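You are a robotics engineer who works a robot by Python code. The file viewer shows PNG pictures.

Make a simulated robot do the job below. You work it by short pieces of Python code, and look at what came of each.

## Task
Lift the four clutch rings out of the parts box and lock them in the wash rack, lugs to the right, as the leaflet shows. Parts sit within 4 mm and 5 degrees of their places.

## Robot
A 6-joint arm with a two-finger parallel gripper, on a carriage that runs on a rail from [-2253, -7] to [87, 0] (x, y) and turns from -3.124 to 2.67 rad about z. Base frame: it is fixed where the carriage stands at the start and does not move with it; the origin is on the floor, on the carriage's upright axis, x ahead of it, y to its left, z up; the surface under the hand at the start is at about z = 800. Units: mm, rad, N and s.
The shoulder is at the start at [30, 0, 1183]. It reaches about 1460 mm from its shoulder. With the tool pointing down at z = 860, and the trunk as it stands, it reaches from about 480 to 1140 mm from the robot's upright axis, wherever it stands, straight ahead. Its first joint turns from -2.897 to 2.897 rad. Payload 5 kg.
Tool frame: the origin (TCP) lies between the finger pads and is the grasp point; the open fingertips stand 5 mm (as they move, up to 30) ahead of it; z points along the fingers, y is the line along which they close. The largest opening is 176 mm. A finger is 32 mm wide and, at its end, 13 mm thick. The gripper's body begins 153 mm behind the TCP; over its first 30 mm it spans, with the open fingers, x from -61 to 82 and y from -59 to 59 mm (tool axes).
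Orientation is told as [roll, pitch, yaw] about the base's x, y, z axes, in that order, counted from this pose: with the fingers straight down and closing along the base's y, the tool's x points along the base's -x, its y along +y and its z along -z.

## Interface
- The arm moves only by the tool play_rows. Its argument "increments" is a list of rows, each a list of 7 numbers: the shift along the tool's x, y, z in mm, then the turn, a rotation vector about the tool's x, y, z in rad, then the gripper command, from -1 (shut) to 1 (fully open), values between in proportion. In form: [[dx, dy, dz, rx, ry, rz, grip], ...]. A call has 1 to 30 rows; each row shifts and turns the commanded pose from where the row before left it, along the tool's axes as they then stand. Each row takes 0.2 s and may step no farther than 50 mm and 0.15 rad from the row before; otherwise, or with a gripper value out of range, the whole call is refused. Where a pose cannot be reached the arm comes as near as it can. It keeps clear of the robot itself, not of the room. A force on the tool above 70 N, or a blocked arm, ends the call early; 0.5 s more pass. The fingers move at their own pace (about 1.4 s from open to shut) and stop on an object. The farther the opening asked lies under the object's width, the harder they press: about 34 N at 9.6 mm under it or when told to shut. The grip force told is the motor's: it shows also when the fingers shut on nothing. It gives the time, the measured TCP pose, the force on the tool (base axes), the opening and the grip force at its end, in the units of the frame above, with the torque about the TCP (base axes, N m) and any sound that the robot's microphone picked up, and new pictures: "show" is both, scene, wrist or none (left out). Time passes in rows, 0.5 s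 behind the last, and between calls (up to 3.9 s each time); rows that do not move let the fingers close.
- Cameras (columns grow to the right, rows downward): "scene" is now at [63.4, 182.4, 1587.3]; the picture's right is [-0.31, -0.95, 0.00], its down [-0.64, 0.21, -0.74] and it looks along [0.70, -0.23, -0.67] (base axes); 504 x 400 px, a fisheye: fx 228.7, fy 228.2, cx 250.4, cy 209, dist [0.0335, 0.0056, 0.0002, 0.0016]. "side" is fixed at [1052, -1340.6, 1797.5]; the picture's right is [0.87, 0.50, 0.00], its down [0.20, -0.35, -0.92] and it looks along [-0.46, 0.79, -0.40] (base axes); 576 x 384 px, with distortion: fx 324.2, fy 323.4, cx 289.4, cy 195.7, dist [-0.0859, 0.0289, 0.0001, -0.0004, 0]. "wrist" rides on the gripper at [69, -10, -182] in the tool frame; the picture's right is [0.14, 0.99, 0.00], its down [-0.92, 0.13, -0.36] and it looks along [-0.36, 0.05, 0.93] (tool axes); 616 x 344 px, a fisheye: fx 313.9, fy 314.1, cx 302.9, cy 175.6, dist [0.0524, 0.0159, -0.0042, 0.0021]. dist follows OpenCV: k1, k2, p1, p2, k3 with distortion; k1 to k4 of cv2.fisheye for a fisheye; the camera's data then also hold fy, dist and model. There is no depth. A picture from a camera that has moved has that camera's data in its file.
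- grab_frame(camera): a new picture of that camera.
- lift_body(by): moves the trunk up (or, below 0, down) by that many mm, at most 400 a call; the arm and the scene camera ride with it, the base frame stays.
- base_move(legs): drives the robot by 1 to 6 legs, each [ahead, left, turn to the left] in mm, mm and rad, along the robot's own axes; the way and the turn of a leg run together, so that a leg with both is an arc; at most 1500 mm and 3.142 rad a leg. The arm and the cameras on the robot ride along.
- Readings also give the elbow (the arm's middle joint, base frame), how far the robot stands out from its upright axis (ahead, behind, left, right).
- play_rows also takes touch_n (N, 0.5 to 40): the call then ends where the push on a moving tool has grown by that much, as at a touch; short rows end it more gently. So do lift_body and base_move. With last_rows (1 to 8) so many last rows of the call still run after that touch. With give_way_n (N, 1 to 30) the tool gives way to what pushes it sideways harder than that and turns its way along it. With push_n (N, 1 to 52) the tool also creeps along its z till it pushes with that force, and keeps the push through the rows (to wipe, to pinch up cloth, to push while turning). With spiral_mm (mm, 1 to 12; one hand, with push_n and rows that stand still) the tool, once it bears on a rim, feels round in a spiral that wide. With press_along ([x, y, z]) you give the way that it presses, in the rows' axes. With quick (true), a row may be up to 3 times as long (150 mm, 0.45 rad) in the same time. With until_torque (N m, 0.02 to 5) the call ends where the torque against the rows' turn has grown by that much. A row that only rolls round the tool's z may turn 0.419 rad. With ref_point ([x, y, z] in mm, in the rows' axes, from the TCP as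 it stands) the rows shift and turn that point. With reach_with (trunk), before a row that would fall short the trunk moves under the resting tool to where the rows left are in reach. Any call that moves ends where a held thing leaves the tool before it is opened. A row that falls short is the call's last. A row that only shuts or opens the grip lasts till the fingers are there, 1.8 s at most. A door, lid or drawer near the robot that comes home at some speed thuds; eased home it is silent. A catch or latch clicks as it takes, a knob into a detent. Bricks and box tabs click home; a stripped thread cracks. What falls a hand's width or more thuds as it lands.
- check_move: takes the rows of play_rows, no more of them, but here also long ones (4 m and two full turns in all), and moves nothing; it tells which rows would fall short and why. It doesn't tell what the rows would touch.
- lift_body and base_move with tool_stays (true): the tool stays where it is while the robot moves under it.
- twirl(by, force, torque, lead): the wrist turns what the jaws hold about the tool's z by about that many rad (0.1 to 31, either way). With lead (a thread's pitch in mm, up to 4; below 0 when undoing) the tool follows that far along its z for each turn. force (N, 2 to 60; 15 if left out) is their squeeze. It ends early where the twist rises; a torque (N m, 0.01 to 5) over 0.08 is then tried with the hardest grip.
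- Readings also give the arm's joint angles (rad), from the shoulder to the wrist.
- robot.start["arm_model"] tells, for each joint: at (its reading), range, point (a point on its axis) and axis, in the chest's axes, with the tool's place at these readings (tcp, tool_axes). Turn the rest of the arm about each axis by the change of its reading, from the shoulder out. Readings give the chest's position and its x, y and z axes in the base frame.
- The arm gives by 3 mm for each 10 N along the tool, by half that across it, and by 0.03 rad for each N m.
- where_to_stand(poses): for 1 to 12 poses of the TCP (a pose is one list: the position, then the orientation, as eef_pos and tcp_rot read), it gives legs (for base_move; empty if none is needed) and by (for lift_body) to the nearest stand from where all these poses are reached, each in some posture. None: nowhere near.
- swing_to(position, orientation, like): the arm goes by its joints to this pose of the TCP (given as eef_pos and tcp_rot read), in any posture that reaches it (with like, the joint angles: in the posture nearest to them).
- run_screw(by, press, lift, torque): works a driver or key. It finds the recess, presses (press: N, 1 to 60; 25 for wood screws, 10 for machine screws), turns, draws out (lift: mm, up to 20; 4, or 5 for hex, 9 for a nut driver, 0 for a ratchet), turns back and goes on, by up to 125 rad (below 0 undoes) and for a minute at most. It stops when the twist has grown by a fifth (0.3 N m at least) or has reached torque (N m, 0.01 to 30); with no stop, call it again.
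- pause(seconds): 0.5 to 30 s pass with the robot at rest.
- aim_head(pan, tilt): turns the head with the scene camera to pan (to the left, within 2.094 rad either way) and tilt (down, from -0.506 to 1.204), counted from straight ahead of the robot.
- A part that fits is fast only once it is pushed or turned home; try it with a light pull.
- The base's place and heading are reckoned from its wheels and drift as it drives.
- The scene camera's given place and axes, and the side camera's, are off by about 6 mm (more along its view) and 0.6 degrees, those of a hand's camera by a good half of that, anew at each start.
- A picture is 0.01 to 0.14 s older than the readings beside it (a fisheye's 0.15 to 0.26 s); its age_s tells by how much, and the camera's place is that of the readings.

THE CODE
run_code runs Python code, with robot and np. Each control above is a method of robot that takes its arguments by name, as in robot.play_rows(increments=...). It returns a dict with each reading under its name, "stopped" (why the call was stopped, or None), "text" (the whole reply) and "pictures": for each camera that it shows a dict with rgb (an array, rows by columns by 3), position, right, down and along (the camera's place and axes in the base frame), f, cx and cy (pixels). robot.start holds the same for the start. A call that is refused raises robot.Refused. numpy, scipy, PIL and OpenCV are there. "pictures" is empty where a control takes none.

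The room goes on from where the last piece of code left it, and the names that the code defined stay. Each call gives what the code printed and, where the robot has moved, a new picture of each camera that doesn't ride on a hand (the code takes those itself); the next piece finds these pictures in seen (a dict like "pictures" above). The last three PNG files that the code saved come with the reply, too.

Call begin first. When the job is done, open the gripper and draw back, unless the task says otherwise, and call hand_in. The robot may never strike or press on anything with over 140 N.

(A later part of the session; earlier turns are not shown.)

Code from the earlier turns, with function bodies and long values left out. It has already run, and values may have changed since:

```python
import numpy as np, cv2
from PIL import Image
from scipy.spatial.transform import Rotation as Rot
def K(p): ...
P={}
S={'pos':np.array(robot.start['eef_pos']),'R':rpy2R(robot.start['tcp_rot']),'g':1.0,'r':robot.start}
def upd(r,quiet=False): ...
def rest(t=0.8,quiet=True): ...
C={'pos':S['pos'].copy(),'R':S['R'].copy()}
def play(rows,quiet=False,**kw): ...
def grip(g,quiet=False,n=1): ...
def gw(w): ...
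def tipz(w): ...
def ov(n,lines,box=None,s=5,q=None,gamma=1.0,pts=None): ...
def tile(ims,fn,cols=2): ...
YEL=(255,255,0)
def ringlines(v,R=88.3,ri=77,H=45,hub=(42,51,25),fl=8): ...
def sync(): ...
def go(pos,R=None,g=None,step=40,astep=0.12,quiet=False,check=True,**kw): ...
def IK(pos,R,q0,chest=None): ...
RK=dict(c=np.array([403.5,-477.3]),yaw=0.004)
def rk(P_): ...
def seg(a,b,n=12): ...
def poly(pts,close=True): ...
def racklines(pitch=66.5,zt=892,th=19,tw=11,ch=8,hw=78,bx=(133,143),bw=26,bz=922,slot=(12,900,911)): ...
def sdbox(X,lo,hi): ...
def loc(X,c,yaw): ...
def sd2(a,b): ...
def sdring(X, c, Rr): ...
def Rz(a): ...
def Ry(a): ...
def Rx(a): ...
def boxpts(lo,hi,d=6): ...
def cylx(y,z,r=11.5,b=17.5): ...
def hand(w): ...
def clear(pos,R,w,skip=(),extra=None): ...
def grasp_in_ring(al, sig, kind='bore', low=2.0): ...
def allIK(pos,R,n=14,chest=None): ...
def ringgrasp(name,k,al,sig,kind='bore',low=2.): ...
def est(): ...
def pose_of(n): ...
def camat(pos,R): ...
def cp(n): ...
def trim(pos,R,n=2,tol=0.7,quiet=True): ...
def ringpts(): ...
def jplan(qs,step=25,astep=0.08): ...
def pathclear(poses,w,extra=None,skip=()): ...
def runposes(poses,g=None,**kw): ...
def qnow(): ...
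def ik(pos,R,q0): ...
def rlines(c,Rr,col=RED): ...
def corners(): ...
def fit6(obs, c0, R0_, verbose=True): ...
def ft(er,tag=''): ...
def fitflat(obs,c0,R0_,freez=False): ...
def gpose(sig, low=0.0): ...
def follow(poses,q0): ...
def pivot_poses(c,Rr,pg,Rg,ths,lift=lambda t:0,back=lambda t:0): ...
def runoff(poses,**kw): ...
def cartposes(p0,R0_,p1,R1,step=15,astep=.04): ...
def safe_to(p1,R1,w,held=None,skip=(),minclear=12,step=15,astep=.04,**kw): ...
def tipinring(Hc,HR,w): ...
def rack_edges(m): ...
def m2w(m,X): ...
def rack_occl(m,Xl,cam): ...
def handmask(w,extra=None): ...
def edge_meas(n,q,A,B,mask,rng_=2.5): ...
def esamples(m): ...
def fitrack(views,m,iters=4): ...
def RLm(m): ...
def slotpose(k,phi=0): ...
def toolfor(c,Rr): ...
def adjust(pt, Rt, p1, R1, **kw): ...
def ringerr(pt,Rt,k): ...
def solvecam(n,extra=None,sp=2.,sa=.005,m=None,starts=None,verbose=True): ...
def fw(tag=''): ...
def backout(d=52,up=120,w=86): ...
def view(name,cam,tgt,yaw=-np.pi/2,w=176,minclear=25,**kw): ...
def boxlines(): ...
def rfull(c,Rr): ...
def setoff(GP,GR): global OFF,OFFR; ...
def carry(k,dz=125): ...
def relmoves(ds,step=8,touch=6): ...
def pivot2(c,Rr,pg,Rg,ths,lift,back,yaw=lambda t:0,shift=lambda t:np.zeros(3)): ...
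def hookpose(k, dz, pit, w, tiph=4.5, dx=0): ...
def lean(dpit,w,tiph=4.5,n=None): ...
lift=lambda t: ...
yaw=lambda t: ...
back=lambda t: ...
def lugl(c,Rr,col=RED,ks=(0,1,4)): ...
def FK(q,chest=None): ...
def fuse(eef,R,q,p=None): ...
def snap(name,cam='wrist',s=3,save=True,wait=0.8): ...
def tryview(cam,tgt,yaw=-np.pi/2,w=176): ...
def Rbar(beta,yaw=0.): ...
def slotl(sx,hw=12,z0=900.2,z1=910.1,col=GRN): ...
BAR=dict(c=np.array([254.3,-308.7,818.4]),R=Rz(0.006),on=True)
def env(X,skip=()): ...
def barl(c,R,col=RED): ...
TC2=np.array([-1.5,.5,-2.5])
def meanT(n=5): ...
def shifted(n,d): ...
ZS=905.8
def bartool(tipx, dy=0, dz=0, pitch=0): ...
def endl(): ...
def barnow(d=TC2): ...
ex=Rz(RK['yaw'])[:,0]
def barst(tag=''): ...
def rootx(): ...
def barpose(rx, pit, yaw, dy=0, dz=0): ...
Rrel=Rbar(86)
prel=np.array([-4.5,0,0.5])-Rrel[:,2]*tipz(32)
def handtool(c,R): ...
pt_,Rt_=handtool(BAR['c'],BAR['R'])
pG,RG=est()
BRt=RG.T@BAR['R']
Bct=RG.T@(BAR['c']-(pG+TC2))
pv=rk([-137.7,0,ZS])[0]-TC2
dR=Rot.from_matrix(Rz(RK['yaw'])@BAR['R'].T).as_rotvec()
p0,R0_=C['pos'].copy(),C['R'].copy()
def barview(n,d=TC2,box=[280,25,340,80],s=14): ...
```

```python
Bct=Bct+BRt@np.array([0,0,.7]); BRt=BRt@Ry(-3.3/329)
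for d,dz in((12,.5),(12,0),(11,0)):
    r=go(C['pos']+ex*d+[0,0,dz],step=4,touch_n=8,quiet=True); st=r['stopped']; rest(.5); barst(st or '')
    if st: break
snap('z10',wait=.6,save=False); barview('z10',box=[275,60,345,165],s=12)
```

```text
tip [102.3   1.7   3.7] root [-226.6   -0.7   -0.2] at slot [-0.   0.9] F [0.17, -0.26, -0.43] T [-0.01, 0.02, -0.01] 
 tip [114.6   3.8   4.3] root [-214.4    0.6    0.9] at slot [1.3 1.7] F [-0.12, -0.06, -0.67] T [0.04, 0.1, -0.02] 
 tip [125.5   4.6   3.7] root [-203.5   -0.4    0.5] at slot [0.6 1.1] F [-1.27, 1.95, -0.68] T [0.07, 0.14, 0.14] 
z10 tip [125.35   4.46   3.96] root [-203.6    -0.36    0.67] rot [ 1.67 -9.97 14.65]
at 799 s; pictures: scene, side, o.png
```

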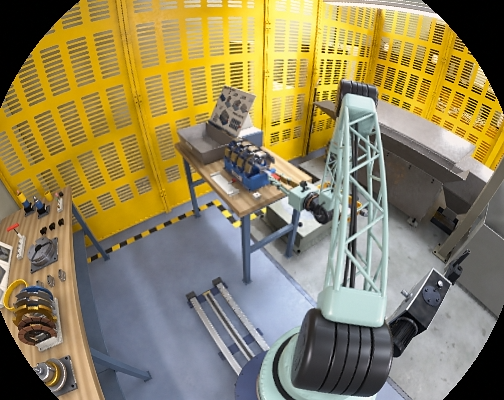

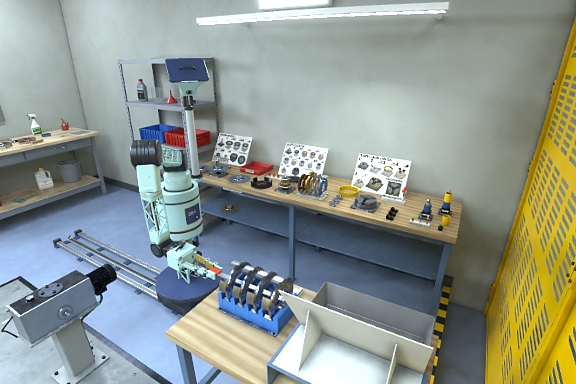

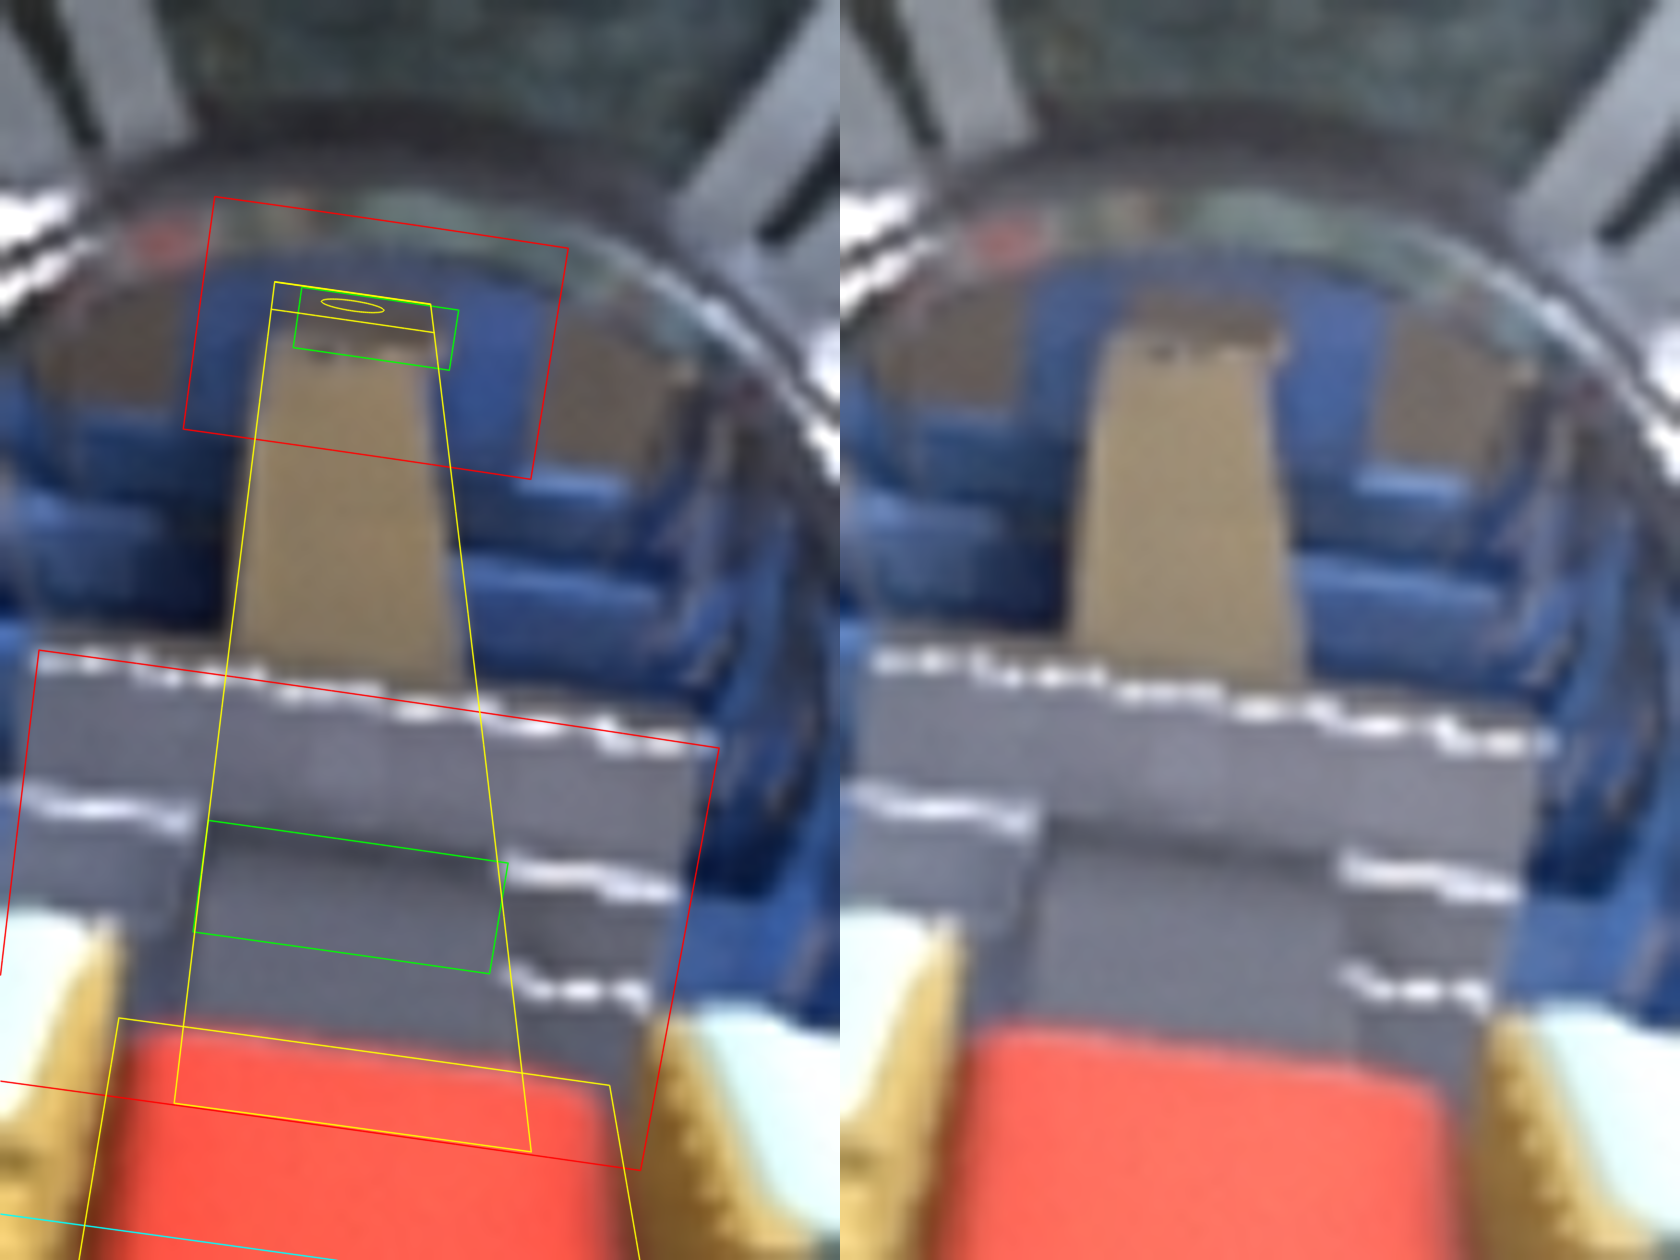

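```python
go(C['pos']+[0,.7,-.3],Rz(-.006)@C['R'],quiet=True,check=False); rest(.6); barst()
snap('z11',wait=.6,save=False); barview('z11',box=[285,70,330,115],s=18)
```

```text
tip [125.4   1.5   4.6] root [-203.6   -0.     0.4] at slot [0.3 1.2] F [-0.16, 1.32, 1.17] T [0.06, 0.07, 0.17] 
z11 tip [125.63   1.28   3.87] root [-203.34   -0.06   -0.26] rot [  1.19 -12.56   4.08]
at 801 s; pictures: scene, side, o.png
```

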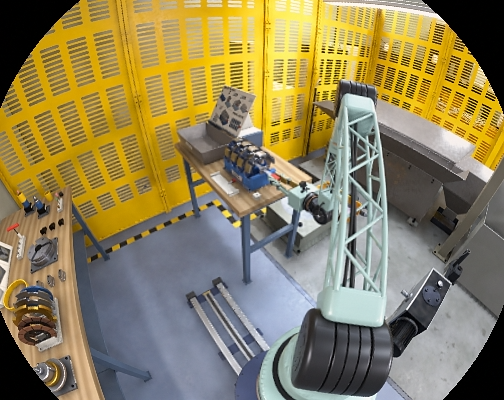

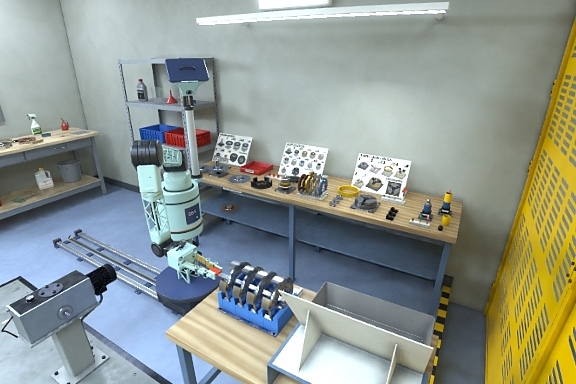

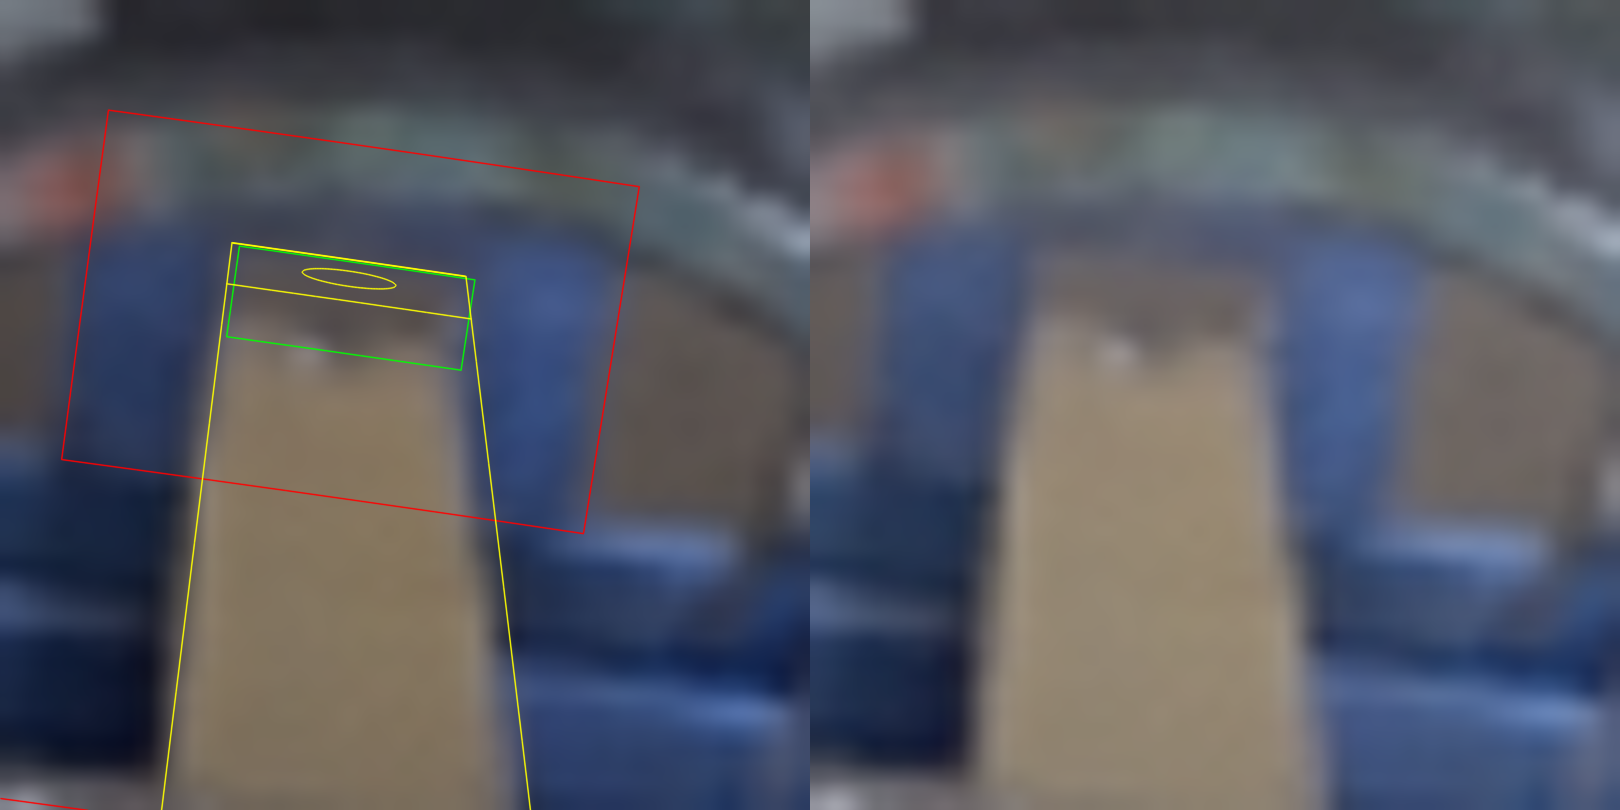

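```python
go(C['pos']+[0,0,-.8],Ry(-.005)@C['R'],quiet=True,check=False); rest(.6); barst(); snap('z12',wait=.3,save=False)
for d in(7,7,8):
    r=go(C['pos']+ex*d,step=2,touch_n=7,quiet=True); st=r['stopped']; rest(.5); barst(st or '')
    if st: break
snap('z13',wait=.6,save=False); barview('z12',box=[285,70,330,115],s=18); Image.open('o.png').save('o2.png'); barview('z13',box=[285,70,330,115],s=18)
```

```text
tip [125.2   0.2   5.5] root [-203.8   -0.1    0.2] at slot [-0.1  1.2] F [-0.4, 0.45, 1.1] T [0.0, 0.06, 0.03] 
Traceback (most recent call last):
  File "code114", line 1, in <module>
    go(C['pos']+[0,0,-.8],Ry(-.005)@C['R'],quiet=True,check=False); rest(.6); barst(); snap('z12',wait=.3,save=False)
                                                                                       ~~~~^^^^^^^^^^^^^^^^^^^^^^^^^^
  File "code83", line 15, in snap
    p=_snap0(name,cam,s,save,wait); p['ch']=dict(CH); return p
  File "code11", line 4, in snap
    if wait: rest(wait)
             ~~~~^^^^^^
  File "code11", line 2, in rest
    def rest(t=0.8,quiet=True): return upd(robot.pause(seconds=t),quiet)
                                           ~~~~~~~~~~~^^^^^^^^^^^
Refused: 0.3 is not a number from 0.5 to 30
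at 802 s; pictures: scene, side
```

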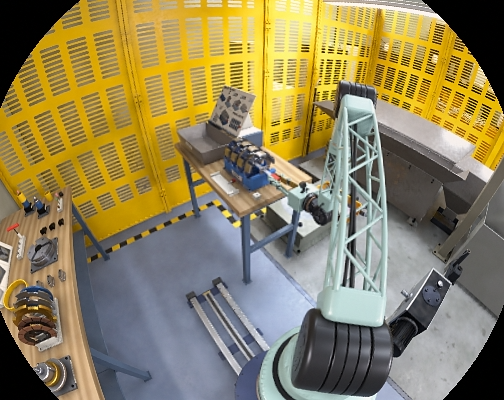

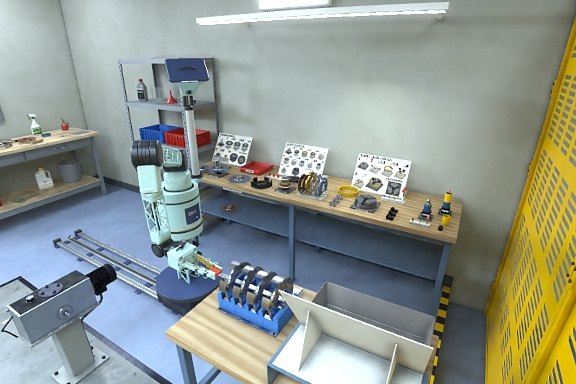

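```python
snap('z12',wait=.5,save=False)
for d in(7,7,8):
    r=go(C['pos']+ex*d,step=2,touch_n=7,quiet=True); st=r['stopped']; rest(.5); barst(st or '')
    if st: break
snap('z13',wait=.6,save=False); barview('z12',box=[285,70,330,115],s=18); Image.open('o.png').save('o2.png'); barview('z13',box=[285,70,330,115],s=18)
```

```text
tip [133.3   1.8   5.1] root [-195.7   -0.1    0.2] at slot [0.2 1. ] F [-0.56, 1.2, 0.74] T [0.0, 0.1, 0.1] 
 tip [138.6   1.2   5.4] root [-190.3    0.6    0.1] at slot [0.7 1. ] F [-0.59, -0.17, 1.21] T [0.0, 0.04, 0.0] 
 tip [146.4   1.8   5.3] root [-182.6    1.1    0.1] at slot [1.2 0.8] F [-3.03, 2.85, 1.71] T [0.01, 0.0, -0.03] 
z12 tip [125.06   0.35   5.42] root [-203.89   -0.     -0.29] rot [  0.99 -17.35   1.06]
z13 tip [145.92   1.78   5.85] root [-183.03    0.88    0.25] rot [  2.02 -17.03   2.76]
at 809 s; pictures: scene, side, o2.png, o.png
```

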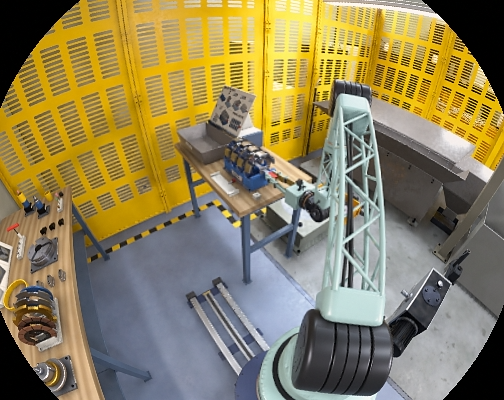

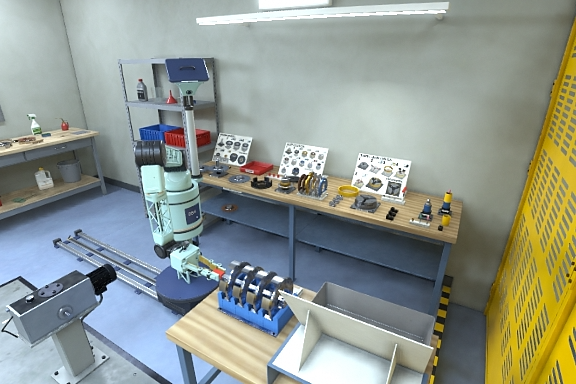

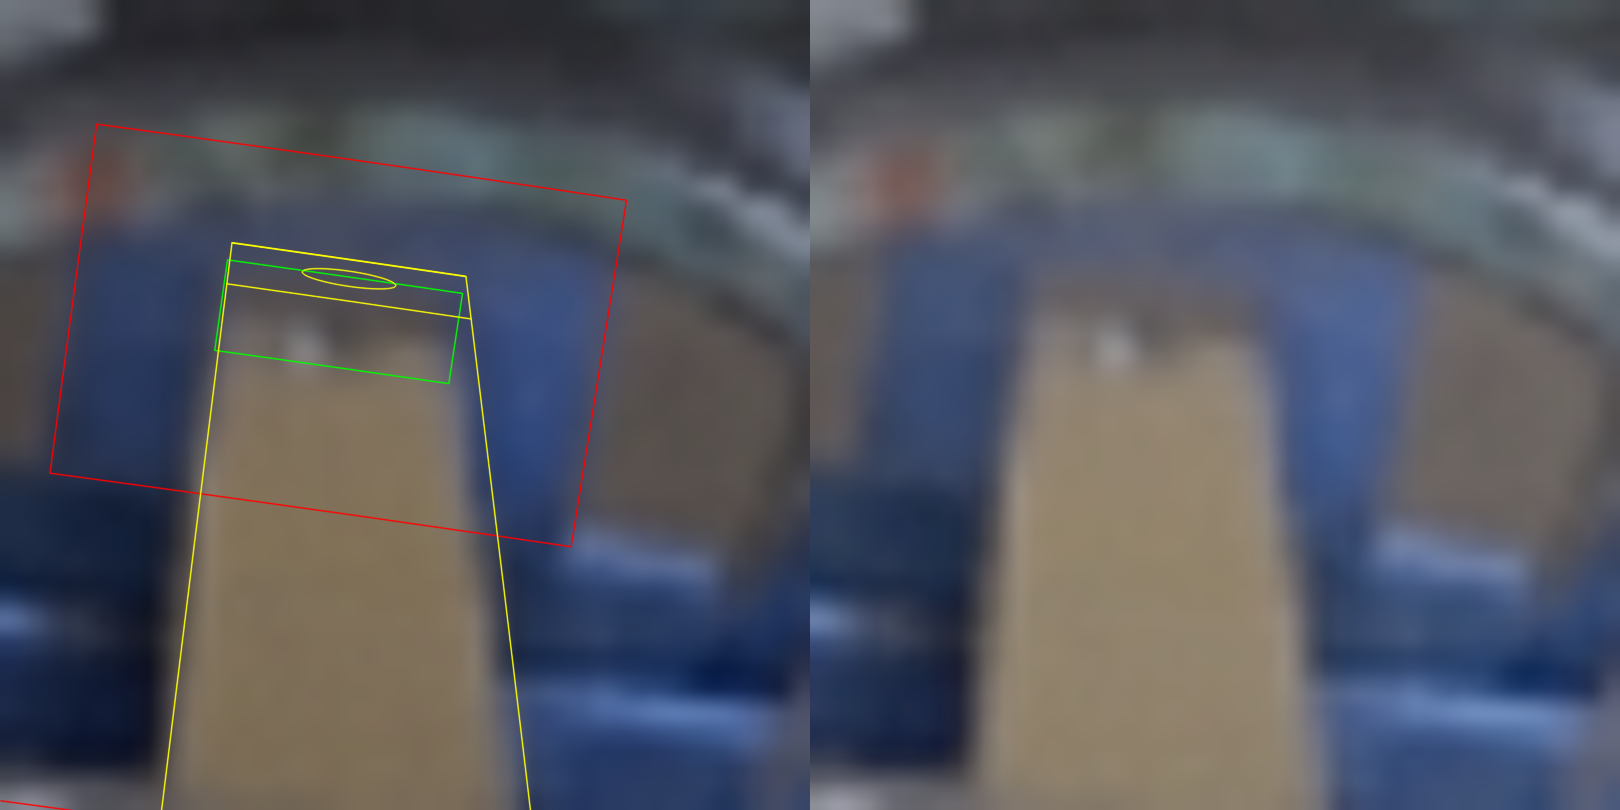

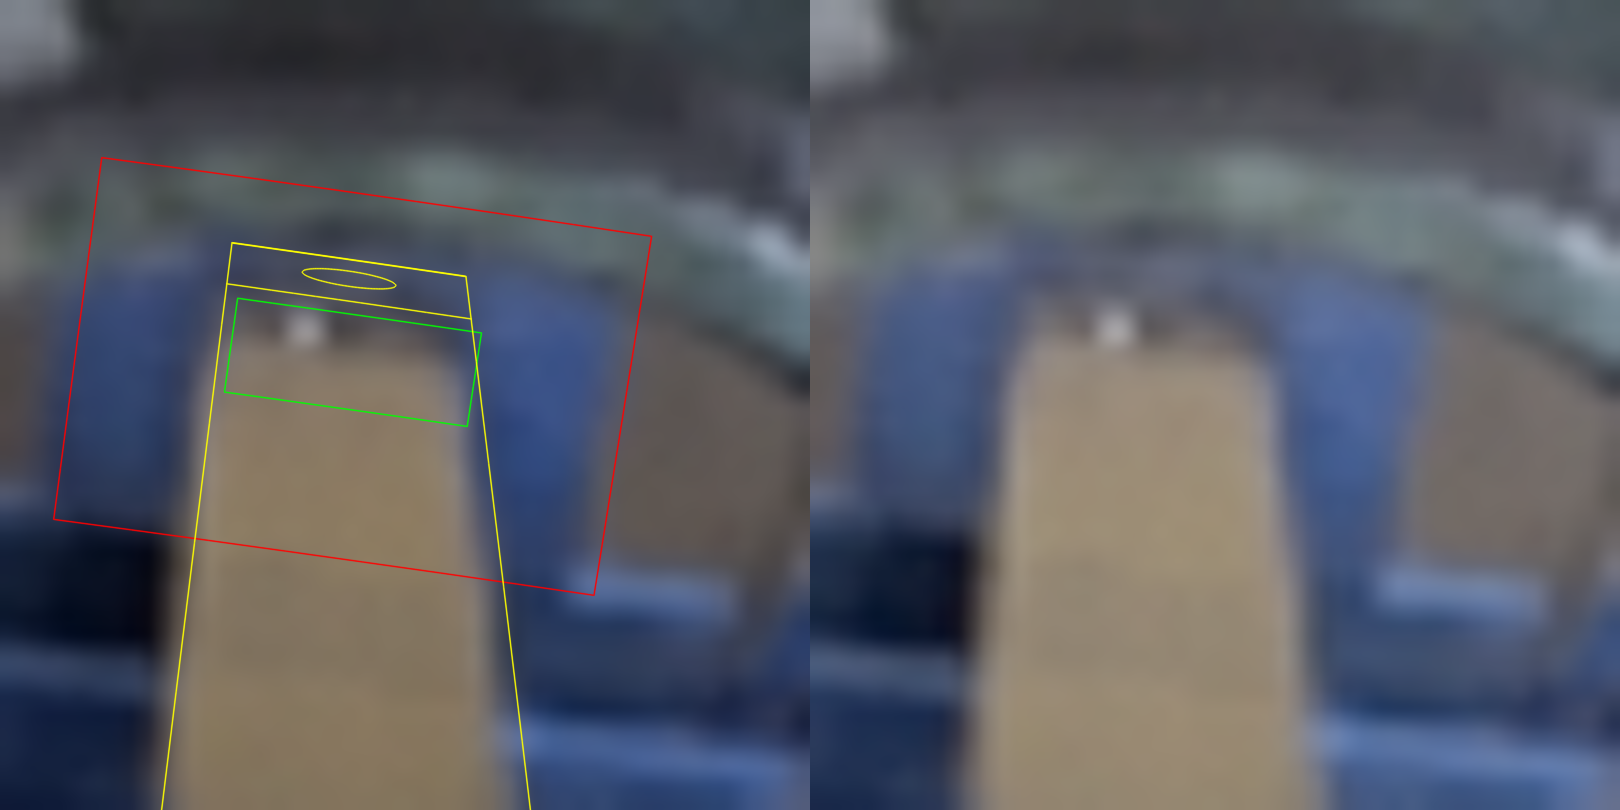

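```python
for i in range(9):
    F=np.array(S['r']['mean force']); cor=np.array([0,np.clip(F[1]*.2,-.6,.6)*(abs(F[1])>.8),np.clip(F[2]*.2,-.6,.6)*(abs(F[2])>.8)])
    d=min(9,max(2,-146-rootx()))
    r=go(C['pos']+ex*d+cor,step=3 if d>3 else 1,touch_n=9,quiet=True); st=r['stopped']; rest(.5); barst((st or '')[:20])
    if st or S['r']['mean force'][0]<-7: break
snap('z14',wait=.6)
```

```text
tip [154.7   2.1   4.6] root [-174.2    0.4   -0.3] at slot [0.6 0.2] F [-2.72, 4.32, 0.94] T [-0.01, 0.17, 0.03] 
 tip [164.8   1.6   5.8] root [-164.2    1.5    1.1] at slot [1.5 1.5] F [0.06, -0.13, -3.35] T [0.04, 0.12, 0.04] 
 tip [172.4   2.3   5.8] root [-156.6    1.7   -0. ] at slot [1.8 0.3] F [-0.66, -0.16, 0.28] T [0.02, -0.37, -0.07] 
STOPPED stopped in row 3: the force on the tool changed by as much as was asked; the commanded pose now lies on the row's line, as far along as the tool got
stopped in row 3: th tip [179.6   2.6   6.6] root [-149.3    1.6   -0.1] at slot [1.6 0.1] F [1.32, -0.24, 0.37] T [0.02, 0.35, 0.06]
at 816 s; pictures: scene, side, z14.png
```

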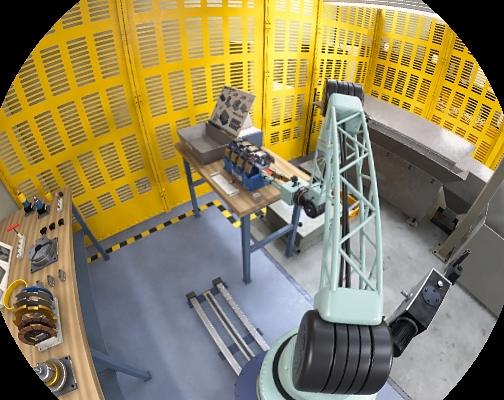

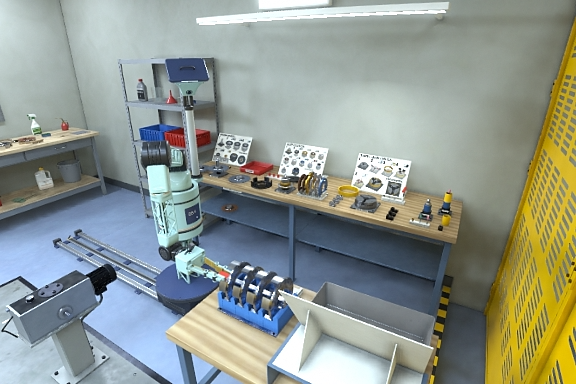

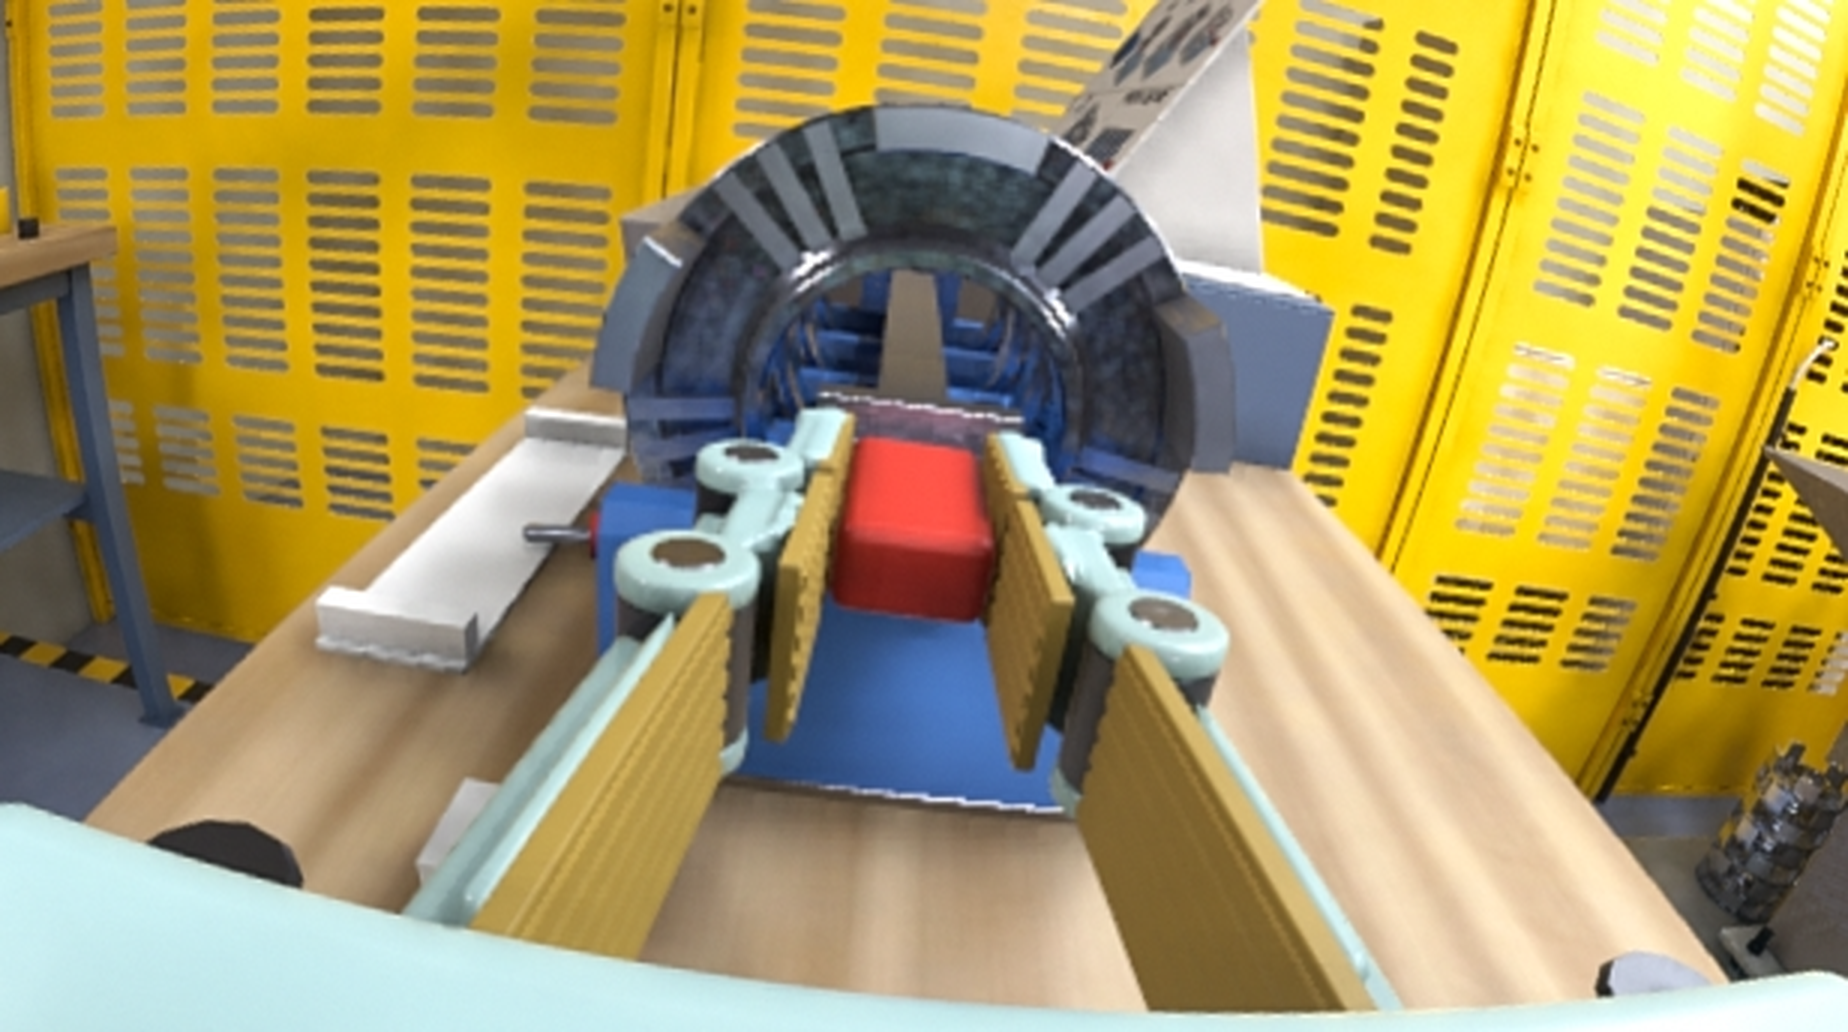

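```python
for i in range(10):
    F=np.array(S['r']['mean force']); cor=np.array([0,np.clip(F[1]*.15,-.5,.5)*(abs(F[1])>1),np.clip(F[2]*.15,-.5,.5)*(abs(F[2])>1)])
    r=go(C['pos']+ex*1.5+cor,quiet=True,check=False); rest(.6); barst()
    if S['r']['mean force'][0]<-10: break
snap('z15',wait=.5,save=False); Image.fromarray(ov('z15',[],box=[250,110,370,220],s=9)).save('o.png')
```

```text
tip [180.4   2.9   6.8] root [-148.6    1.2   -0. ] at slot [1.2 0.2] F [-1.01, 0.35, -0.29] T [0.03, 0.12, 0.06] 
 tip [181.8   2.4   6.6] root [-147.2    0.9   -0.2] at slot [ 0.9 -0. ] F [-0.54, 1.09, 0.11] T [0.05, -0.3, 0.07] 
 tip [182.6   0.9   5.9] root [-146.4    0.1   -0.7] at slot [ 0.2 -0.5] F [-1.61, -0.11, -0.73] T [0.0, 0.39, 0.02] 
 tip [185.1   1.6   6.5] root [-143.8    1.2   -0.1] at slot [ 1.2 -0. ] F [-0.89, -0.66, 0.01] T [-0.04, -0.16, -0.04] 
 tip [186.   2.   7.] root [-143.     1.1    0.3] at slot [1.1 0.4] F [-4.59, 0.36, -0.28] T [0.03, 0.19, 0.08] 
 tip [186.    2.3   6.9] root [-143.     1.1    0.2] at slot [1.1 0.3] F [-9.34, 0.72, 3.18] T [0.01, 0.11, 0.06] 
 tip [185.8   2.2   6.5] root [-143.1    1.3   -0.5] at slot [ 1.3 -0.4] F [-9.4, 0.45, 3.11] T [-0.06, -0.34, 0.04] 
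 tip [185.8   3.4   7.1] root [-143.1    1.4   -0.4] at slot [ 1.4 -0.3] F [-15.7, 1.04, 0.44] T [-0.02, -0.18, 0.05]
at 825 s; pictures: scene, side, o.png
```

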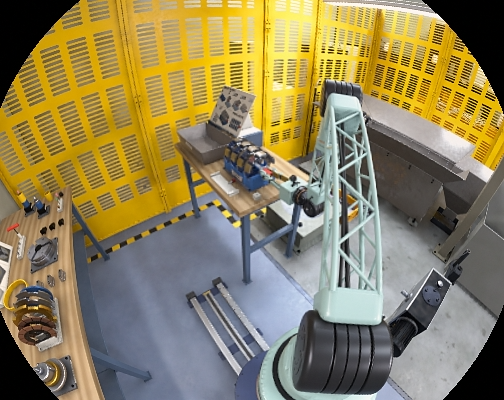

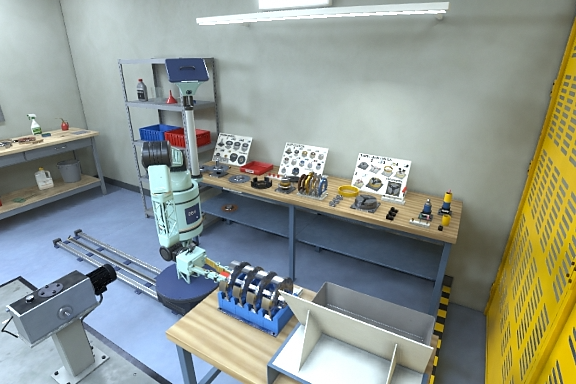

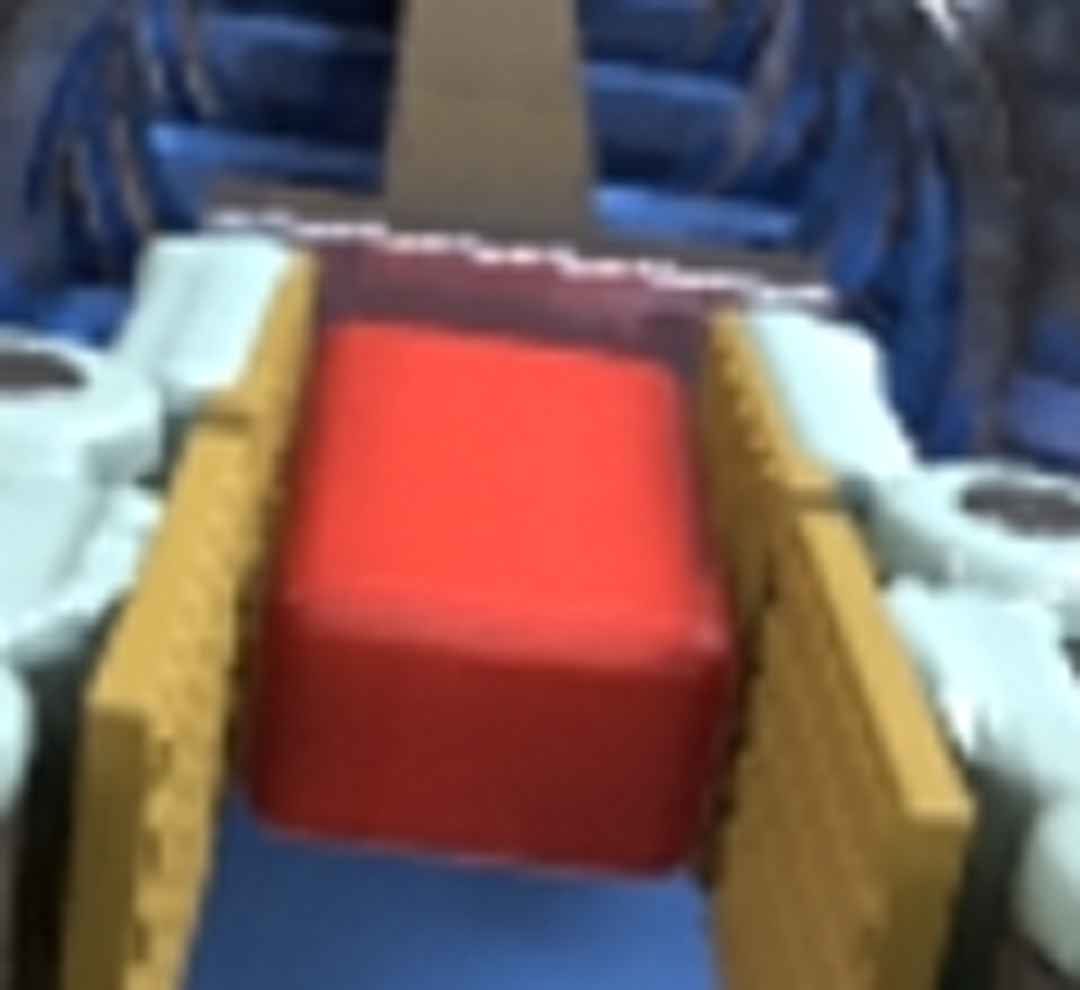

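```python
go(C['pos']-ex*3.0,step=1.5,quiet=True,check=False); rest(.6); barst()
for w in(28,33,40,54): play([[0,0,.1,0,0,0,gw(w)],[0,0,-.1,0,0,0,gw(w)]],quiet=True)
rest(.6); fw()
BAR['c'],BAR['R']=barpose(-142.9,0,0,dz=-.4); BAR['on']=True
relmoves([np.array([-15,0,3.]),np.array([-35,0,25.]),np.array([-50,0,70.])],step=8,touch=6)
safe_to(np.array([160,-478,1100.]),Rbar(70),54,step=25,astep=.06); snap('z16',wait=1.0)
```

```text
tip [186.    2.8   7.5] root [-142.9    1.2    0.3] at slot [1.2 0.4] F [-9.27, -0.05, -2.06] T [0.02, 0.1, 0.06] 
 pos [ 231.58 -476.79  910.96] F [0.03, -0.08, -0.03] T [0.02, 0.0, 0.0] open 53.7 
 pos [ 216.05 -477.97  913.35] F [-0.4, -0.3, -0.2] T [0.02, -0.02, 0.01] open 53.7 
 pos [ 197.56 -478.37  935.33] F [0.4, 0.5, -0.3] T [-0.02, 0.02, -0.04] open 53.7 
 pos [ 180.62 -477.78  980.27] F [-0.2, -0.1, 0.0] T [0.05, -0.03, -0.02] open 53.7 
 path n 8 min clear ((57.6, 'f:bar'), 0) tcp lo [ 160.   -478.    990.03] hi [ 178.94 -477.8  1100.  ]
t 839.3 pos [157.9, -476.8, 1098.9] rot [0.01, 1.217, -3.134] F [-0.3, -1.0, 1.3] T [0.0, 0.03, 0.04] open 53.7 gf 0.0 stop None
    {'joint angles': [0.864, 0.695, 0.0, 2.164, 2.175, 1.045, 0.244], "joints allow a turn about the tool's z of": [2.618, -3.142]}
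at 840 s; pictures: scene, side, z16.png
```

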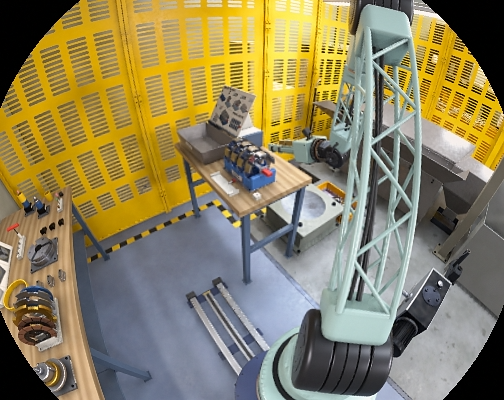

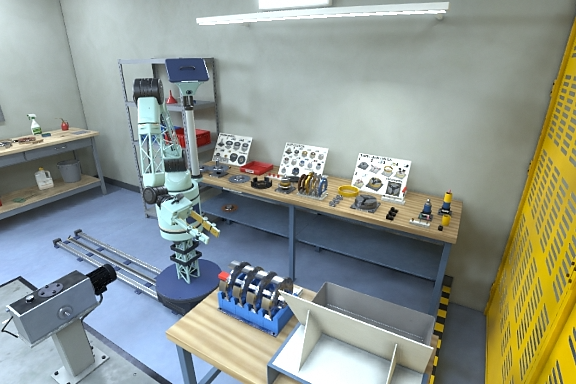

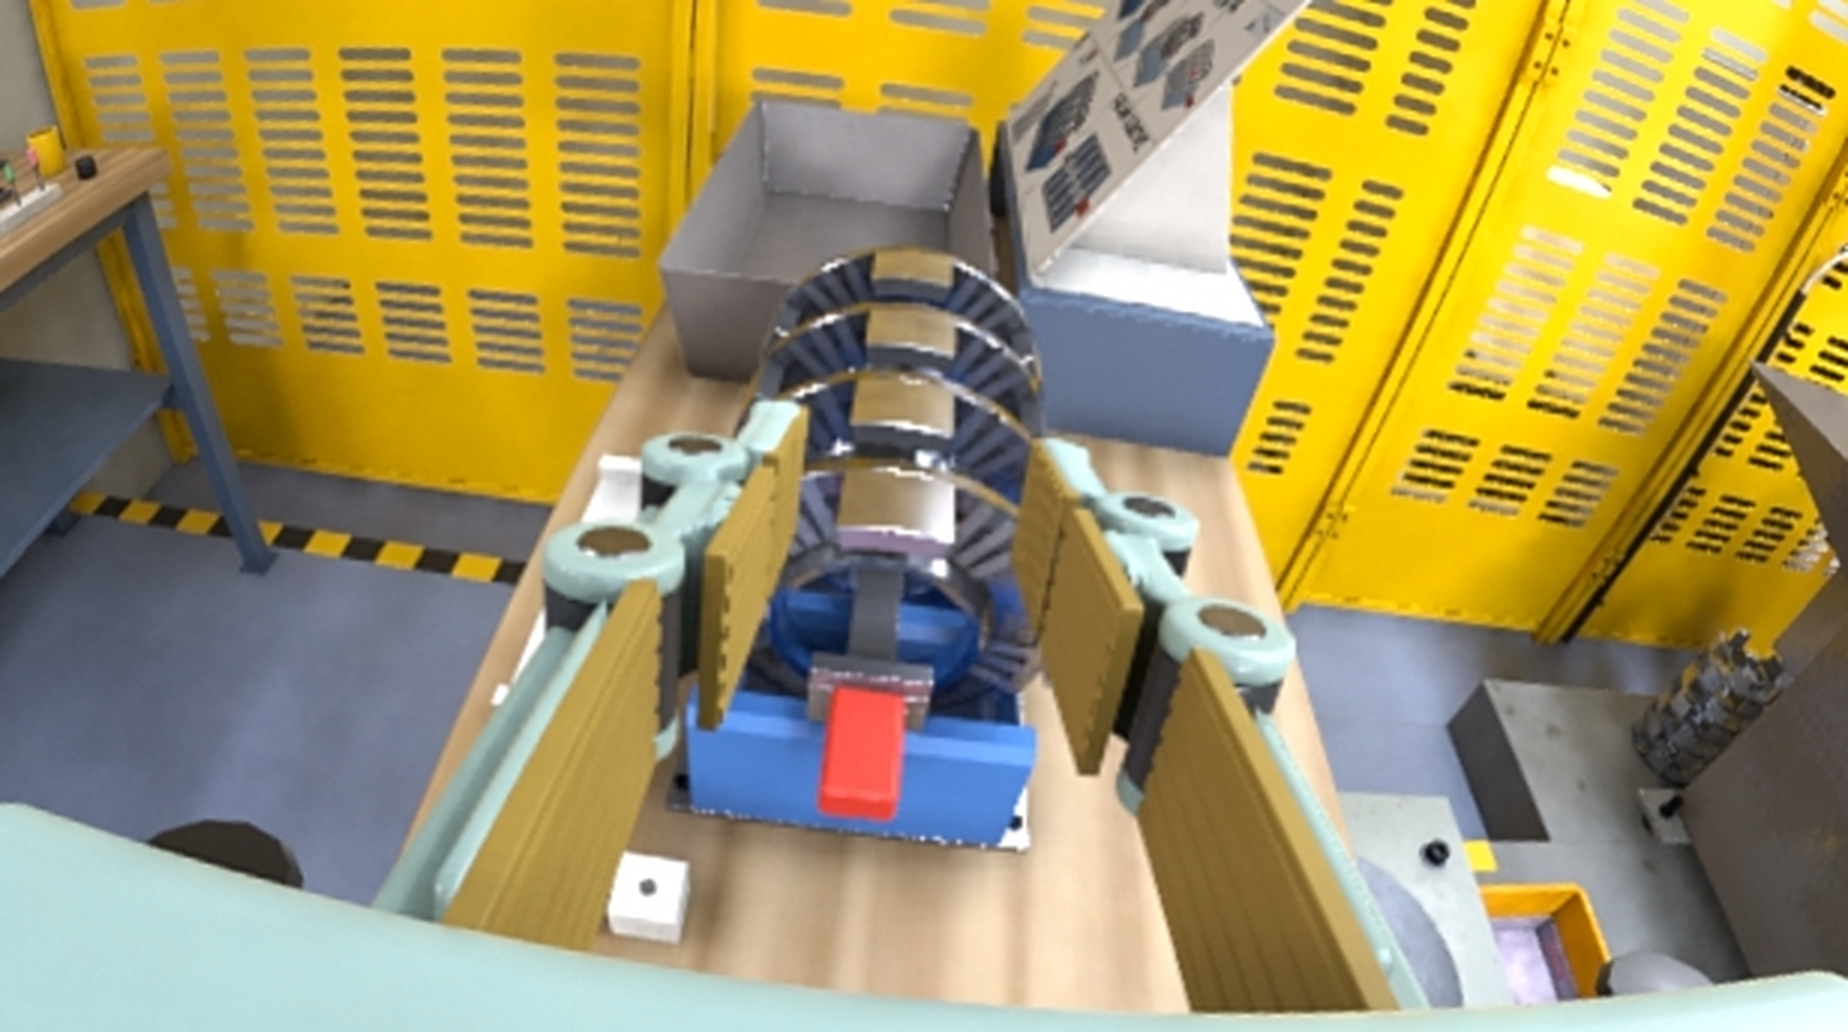

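```python
ch=dict(p=np.array([-150,-.5,1182.6]),h=0.)
def chain(wps,q0,ch):
    q=np.array(q0,float); p0,R0_=FK(q,ch)
    for p1,R1 in wps:
        Q=[q]
        for p,R in cartposes(p0,R0_,np.array(p1,float),R1,25,.07):
            q,e=IK(p,R,q,ch); Q.append(q)
            if e>.5: print('fail',p,q); return
        print(np.round(p1),q.round(2),'maxstep',np.abs(np.diff(Q,axis=0)).max().round(2),'min q6 %.2f'%np.abs(np.array(Q)[:,5]).min()); p0,R0_=np.array(p1,float),R1
Rv=Rbar(0,np.radians(102))
chain([([450,-500,1130],Rbar(40,.3)),([400,-400,1130],Rv),([389,-360,832],Rv),([389,-360,1080],Rv),([400,-690,1080],Rbar(0)),([400,-690,832],Rbar(0)),([380,-690,829],Rbar(65)),([400,-690,1080],Rbar(40)),([600,-477,1080],Rbar(-25)),([585,-477,945],Rbar(-25))],qnow(),ch)
```

```text
[ 450 -500 1130] [0.99 0.5  0.   1.99 1.09 0.77 0.99] maxstep 0.12 min q6 0.77
[ 400 -400 1130] [ 0.65  0.4   0.    1.96 -0.    0.78  0.71] maxstep 0.05 min q6 0.77
[ 389 -360  832] [ 0.61  0.77  0.    2.17 -0.    0.2   0.75] maxstep 0.05 min q6 0.20
[ 389 -360 1080] [0.61 0.41 0.   2.08 0.   0.65 0.75] maxstep 0.05 min q6 0.20
[ 400 -690 1080] [0.92 0.7  0.   1.49 0.   0.95 2.22] maxstep 0.07 min q6 0.65
[ 400 -690  832] [ 0.92  0.95  0.    1.57 -0.    0.62  2.22] maxstep 0.03 min q6 0.62
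[ 380 -690  829] [1.29 1.11 0.   1.88 1.78 1.1  0.16] maxstep 0.22 min q6 0.42
[ 400 -690 1080] [1.15 0.64 0.   1.82 1.14 0.71 1.07] maxstep 0.1 min q6 0.71
[ 600 -477 1080] [ 0.51  0.91  0.    1.11 -0.21  1.51  2.69] maxstep 0.15 min q6 0.62
[ 585 -477  945] [ 0.51  1.    0.    1.23 -0.22  1.31  2.73] maxstep 0.03 min q6 1.31
at 840 s; pictures: none, as the robot has not moved
```

```python
safe_to(np.array([100,-490,1140.]),Rbar(65),54,step=25); rest(.5)
r=robot.base_move(legs=[[440,0,0]]); upd(r); rest(.8); print(S['r']['chest position'],S['r']['chest axes'])
cx_=S['r']['chest position'][0]; CH=dict(p=np.array([cx_,-.5,1182.6]),h=0.); sync(); print(FK(qnow())[0],S['pos'])
safe_to(np.array([450,-500,1135.]),Rbar(40,.3),54,step=25,astep=.07)
S['g']=gw(176); view('x3',[404,-400,1330],[404,-477,950])
q,pt,Rt=solvecam('x3',sp=6,starts=[[dx,dy,2] for dx in(-9,-6,-3,0,3,6,9) for dy in(-3,0,3)]); P['x3']['qs']=q
```

```text
path n 6 min clear ((135.0, 'f:S4'), 0) tcp lo [ 100.   -490.   1104.33] hi [ 151.48 -477.58 1140.  ]
t 842.0 pos [101.2, -491.0, 1139.8] rot [-0.005, 1.141, 3.136] F [-0.3, 0.2, 0.0] T [-0.03, 0.04, -0.02] open 53.7 gf 0.1 stop None
    {'joint angles': [0.937, 0.585, 0.0, 2.187, 2.016, 0.949, 0.372], "joints allow a turn about the tool's z of": [2.618, -3.316]}
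t 845.5 pos [541.6, -490.8, 1139.5] rot [-0.007, 1.141, 3.135] F [0.5, -0.6, -0.4] T [-0.02, -0.01, -0.03] open 53.7 gf 0.1 stop None
    {'joint angles': [0.937, 0.585, 0.0, 2.185, 2.016, 0.948, 0.372]}
[-150.9, 0.2, 1182.5] [[1.0, -0.0016, 0.0], [0.0016, 1.0, 0.0], [0.0, 0.0, 1.0]]
[ 541.85 -489.96 1137.94] [ 542.  -490.9 1139.5]
 path n 11 min clear ((105.8, 'f:S2'), 10) tcp lo [ 450. -500. 1135.] hi [ 537.46 -490.09 1139.46]
t 849.6 pos [447.4, -503.5, 1134.4] rot [0.008, 0.699, -2.843] F [-0.9, -0.1, 0.4] T [0.06, -0.03, 0.01] open 53.7 gf 0.0 stop None
    {'joint angles': [0.997, 0.492, 0.0, 1.991, 1.087, 0.771, 0.991], "joints allow a turn about the tool's z of": [1.92, -4.014]}
 path n 19 min clear ((129.1, 'f:S3'), 7) tcp lo [ 403.69 -500.18 1135.5 ] hi [ 447.2  -435.73 1137.39]
t 853.8 pos [403.4, -435.7, 1136.6] rot [-0.06, 0.175, -1.576] F [0.4, 0.2, -1.1] T [0.04, -0.01, -0.03] open 176.2 gf 0.1 stop None
    {'joint angles': [0.737, 0.492, 0.0, 1.784, 0.105, 1.03, 0.77], "joints allow a turn about the tool's z of": [2.094, -3.665]}
x3 score 109 n 155 med 0.26 tool corr [0.2  0.56 1.83] [-0.46 -1.29  0.12]
at 855 s; pictures: scene, side, x3.png
```

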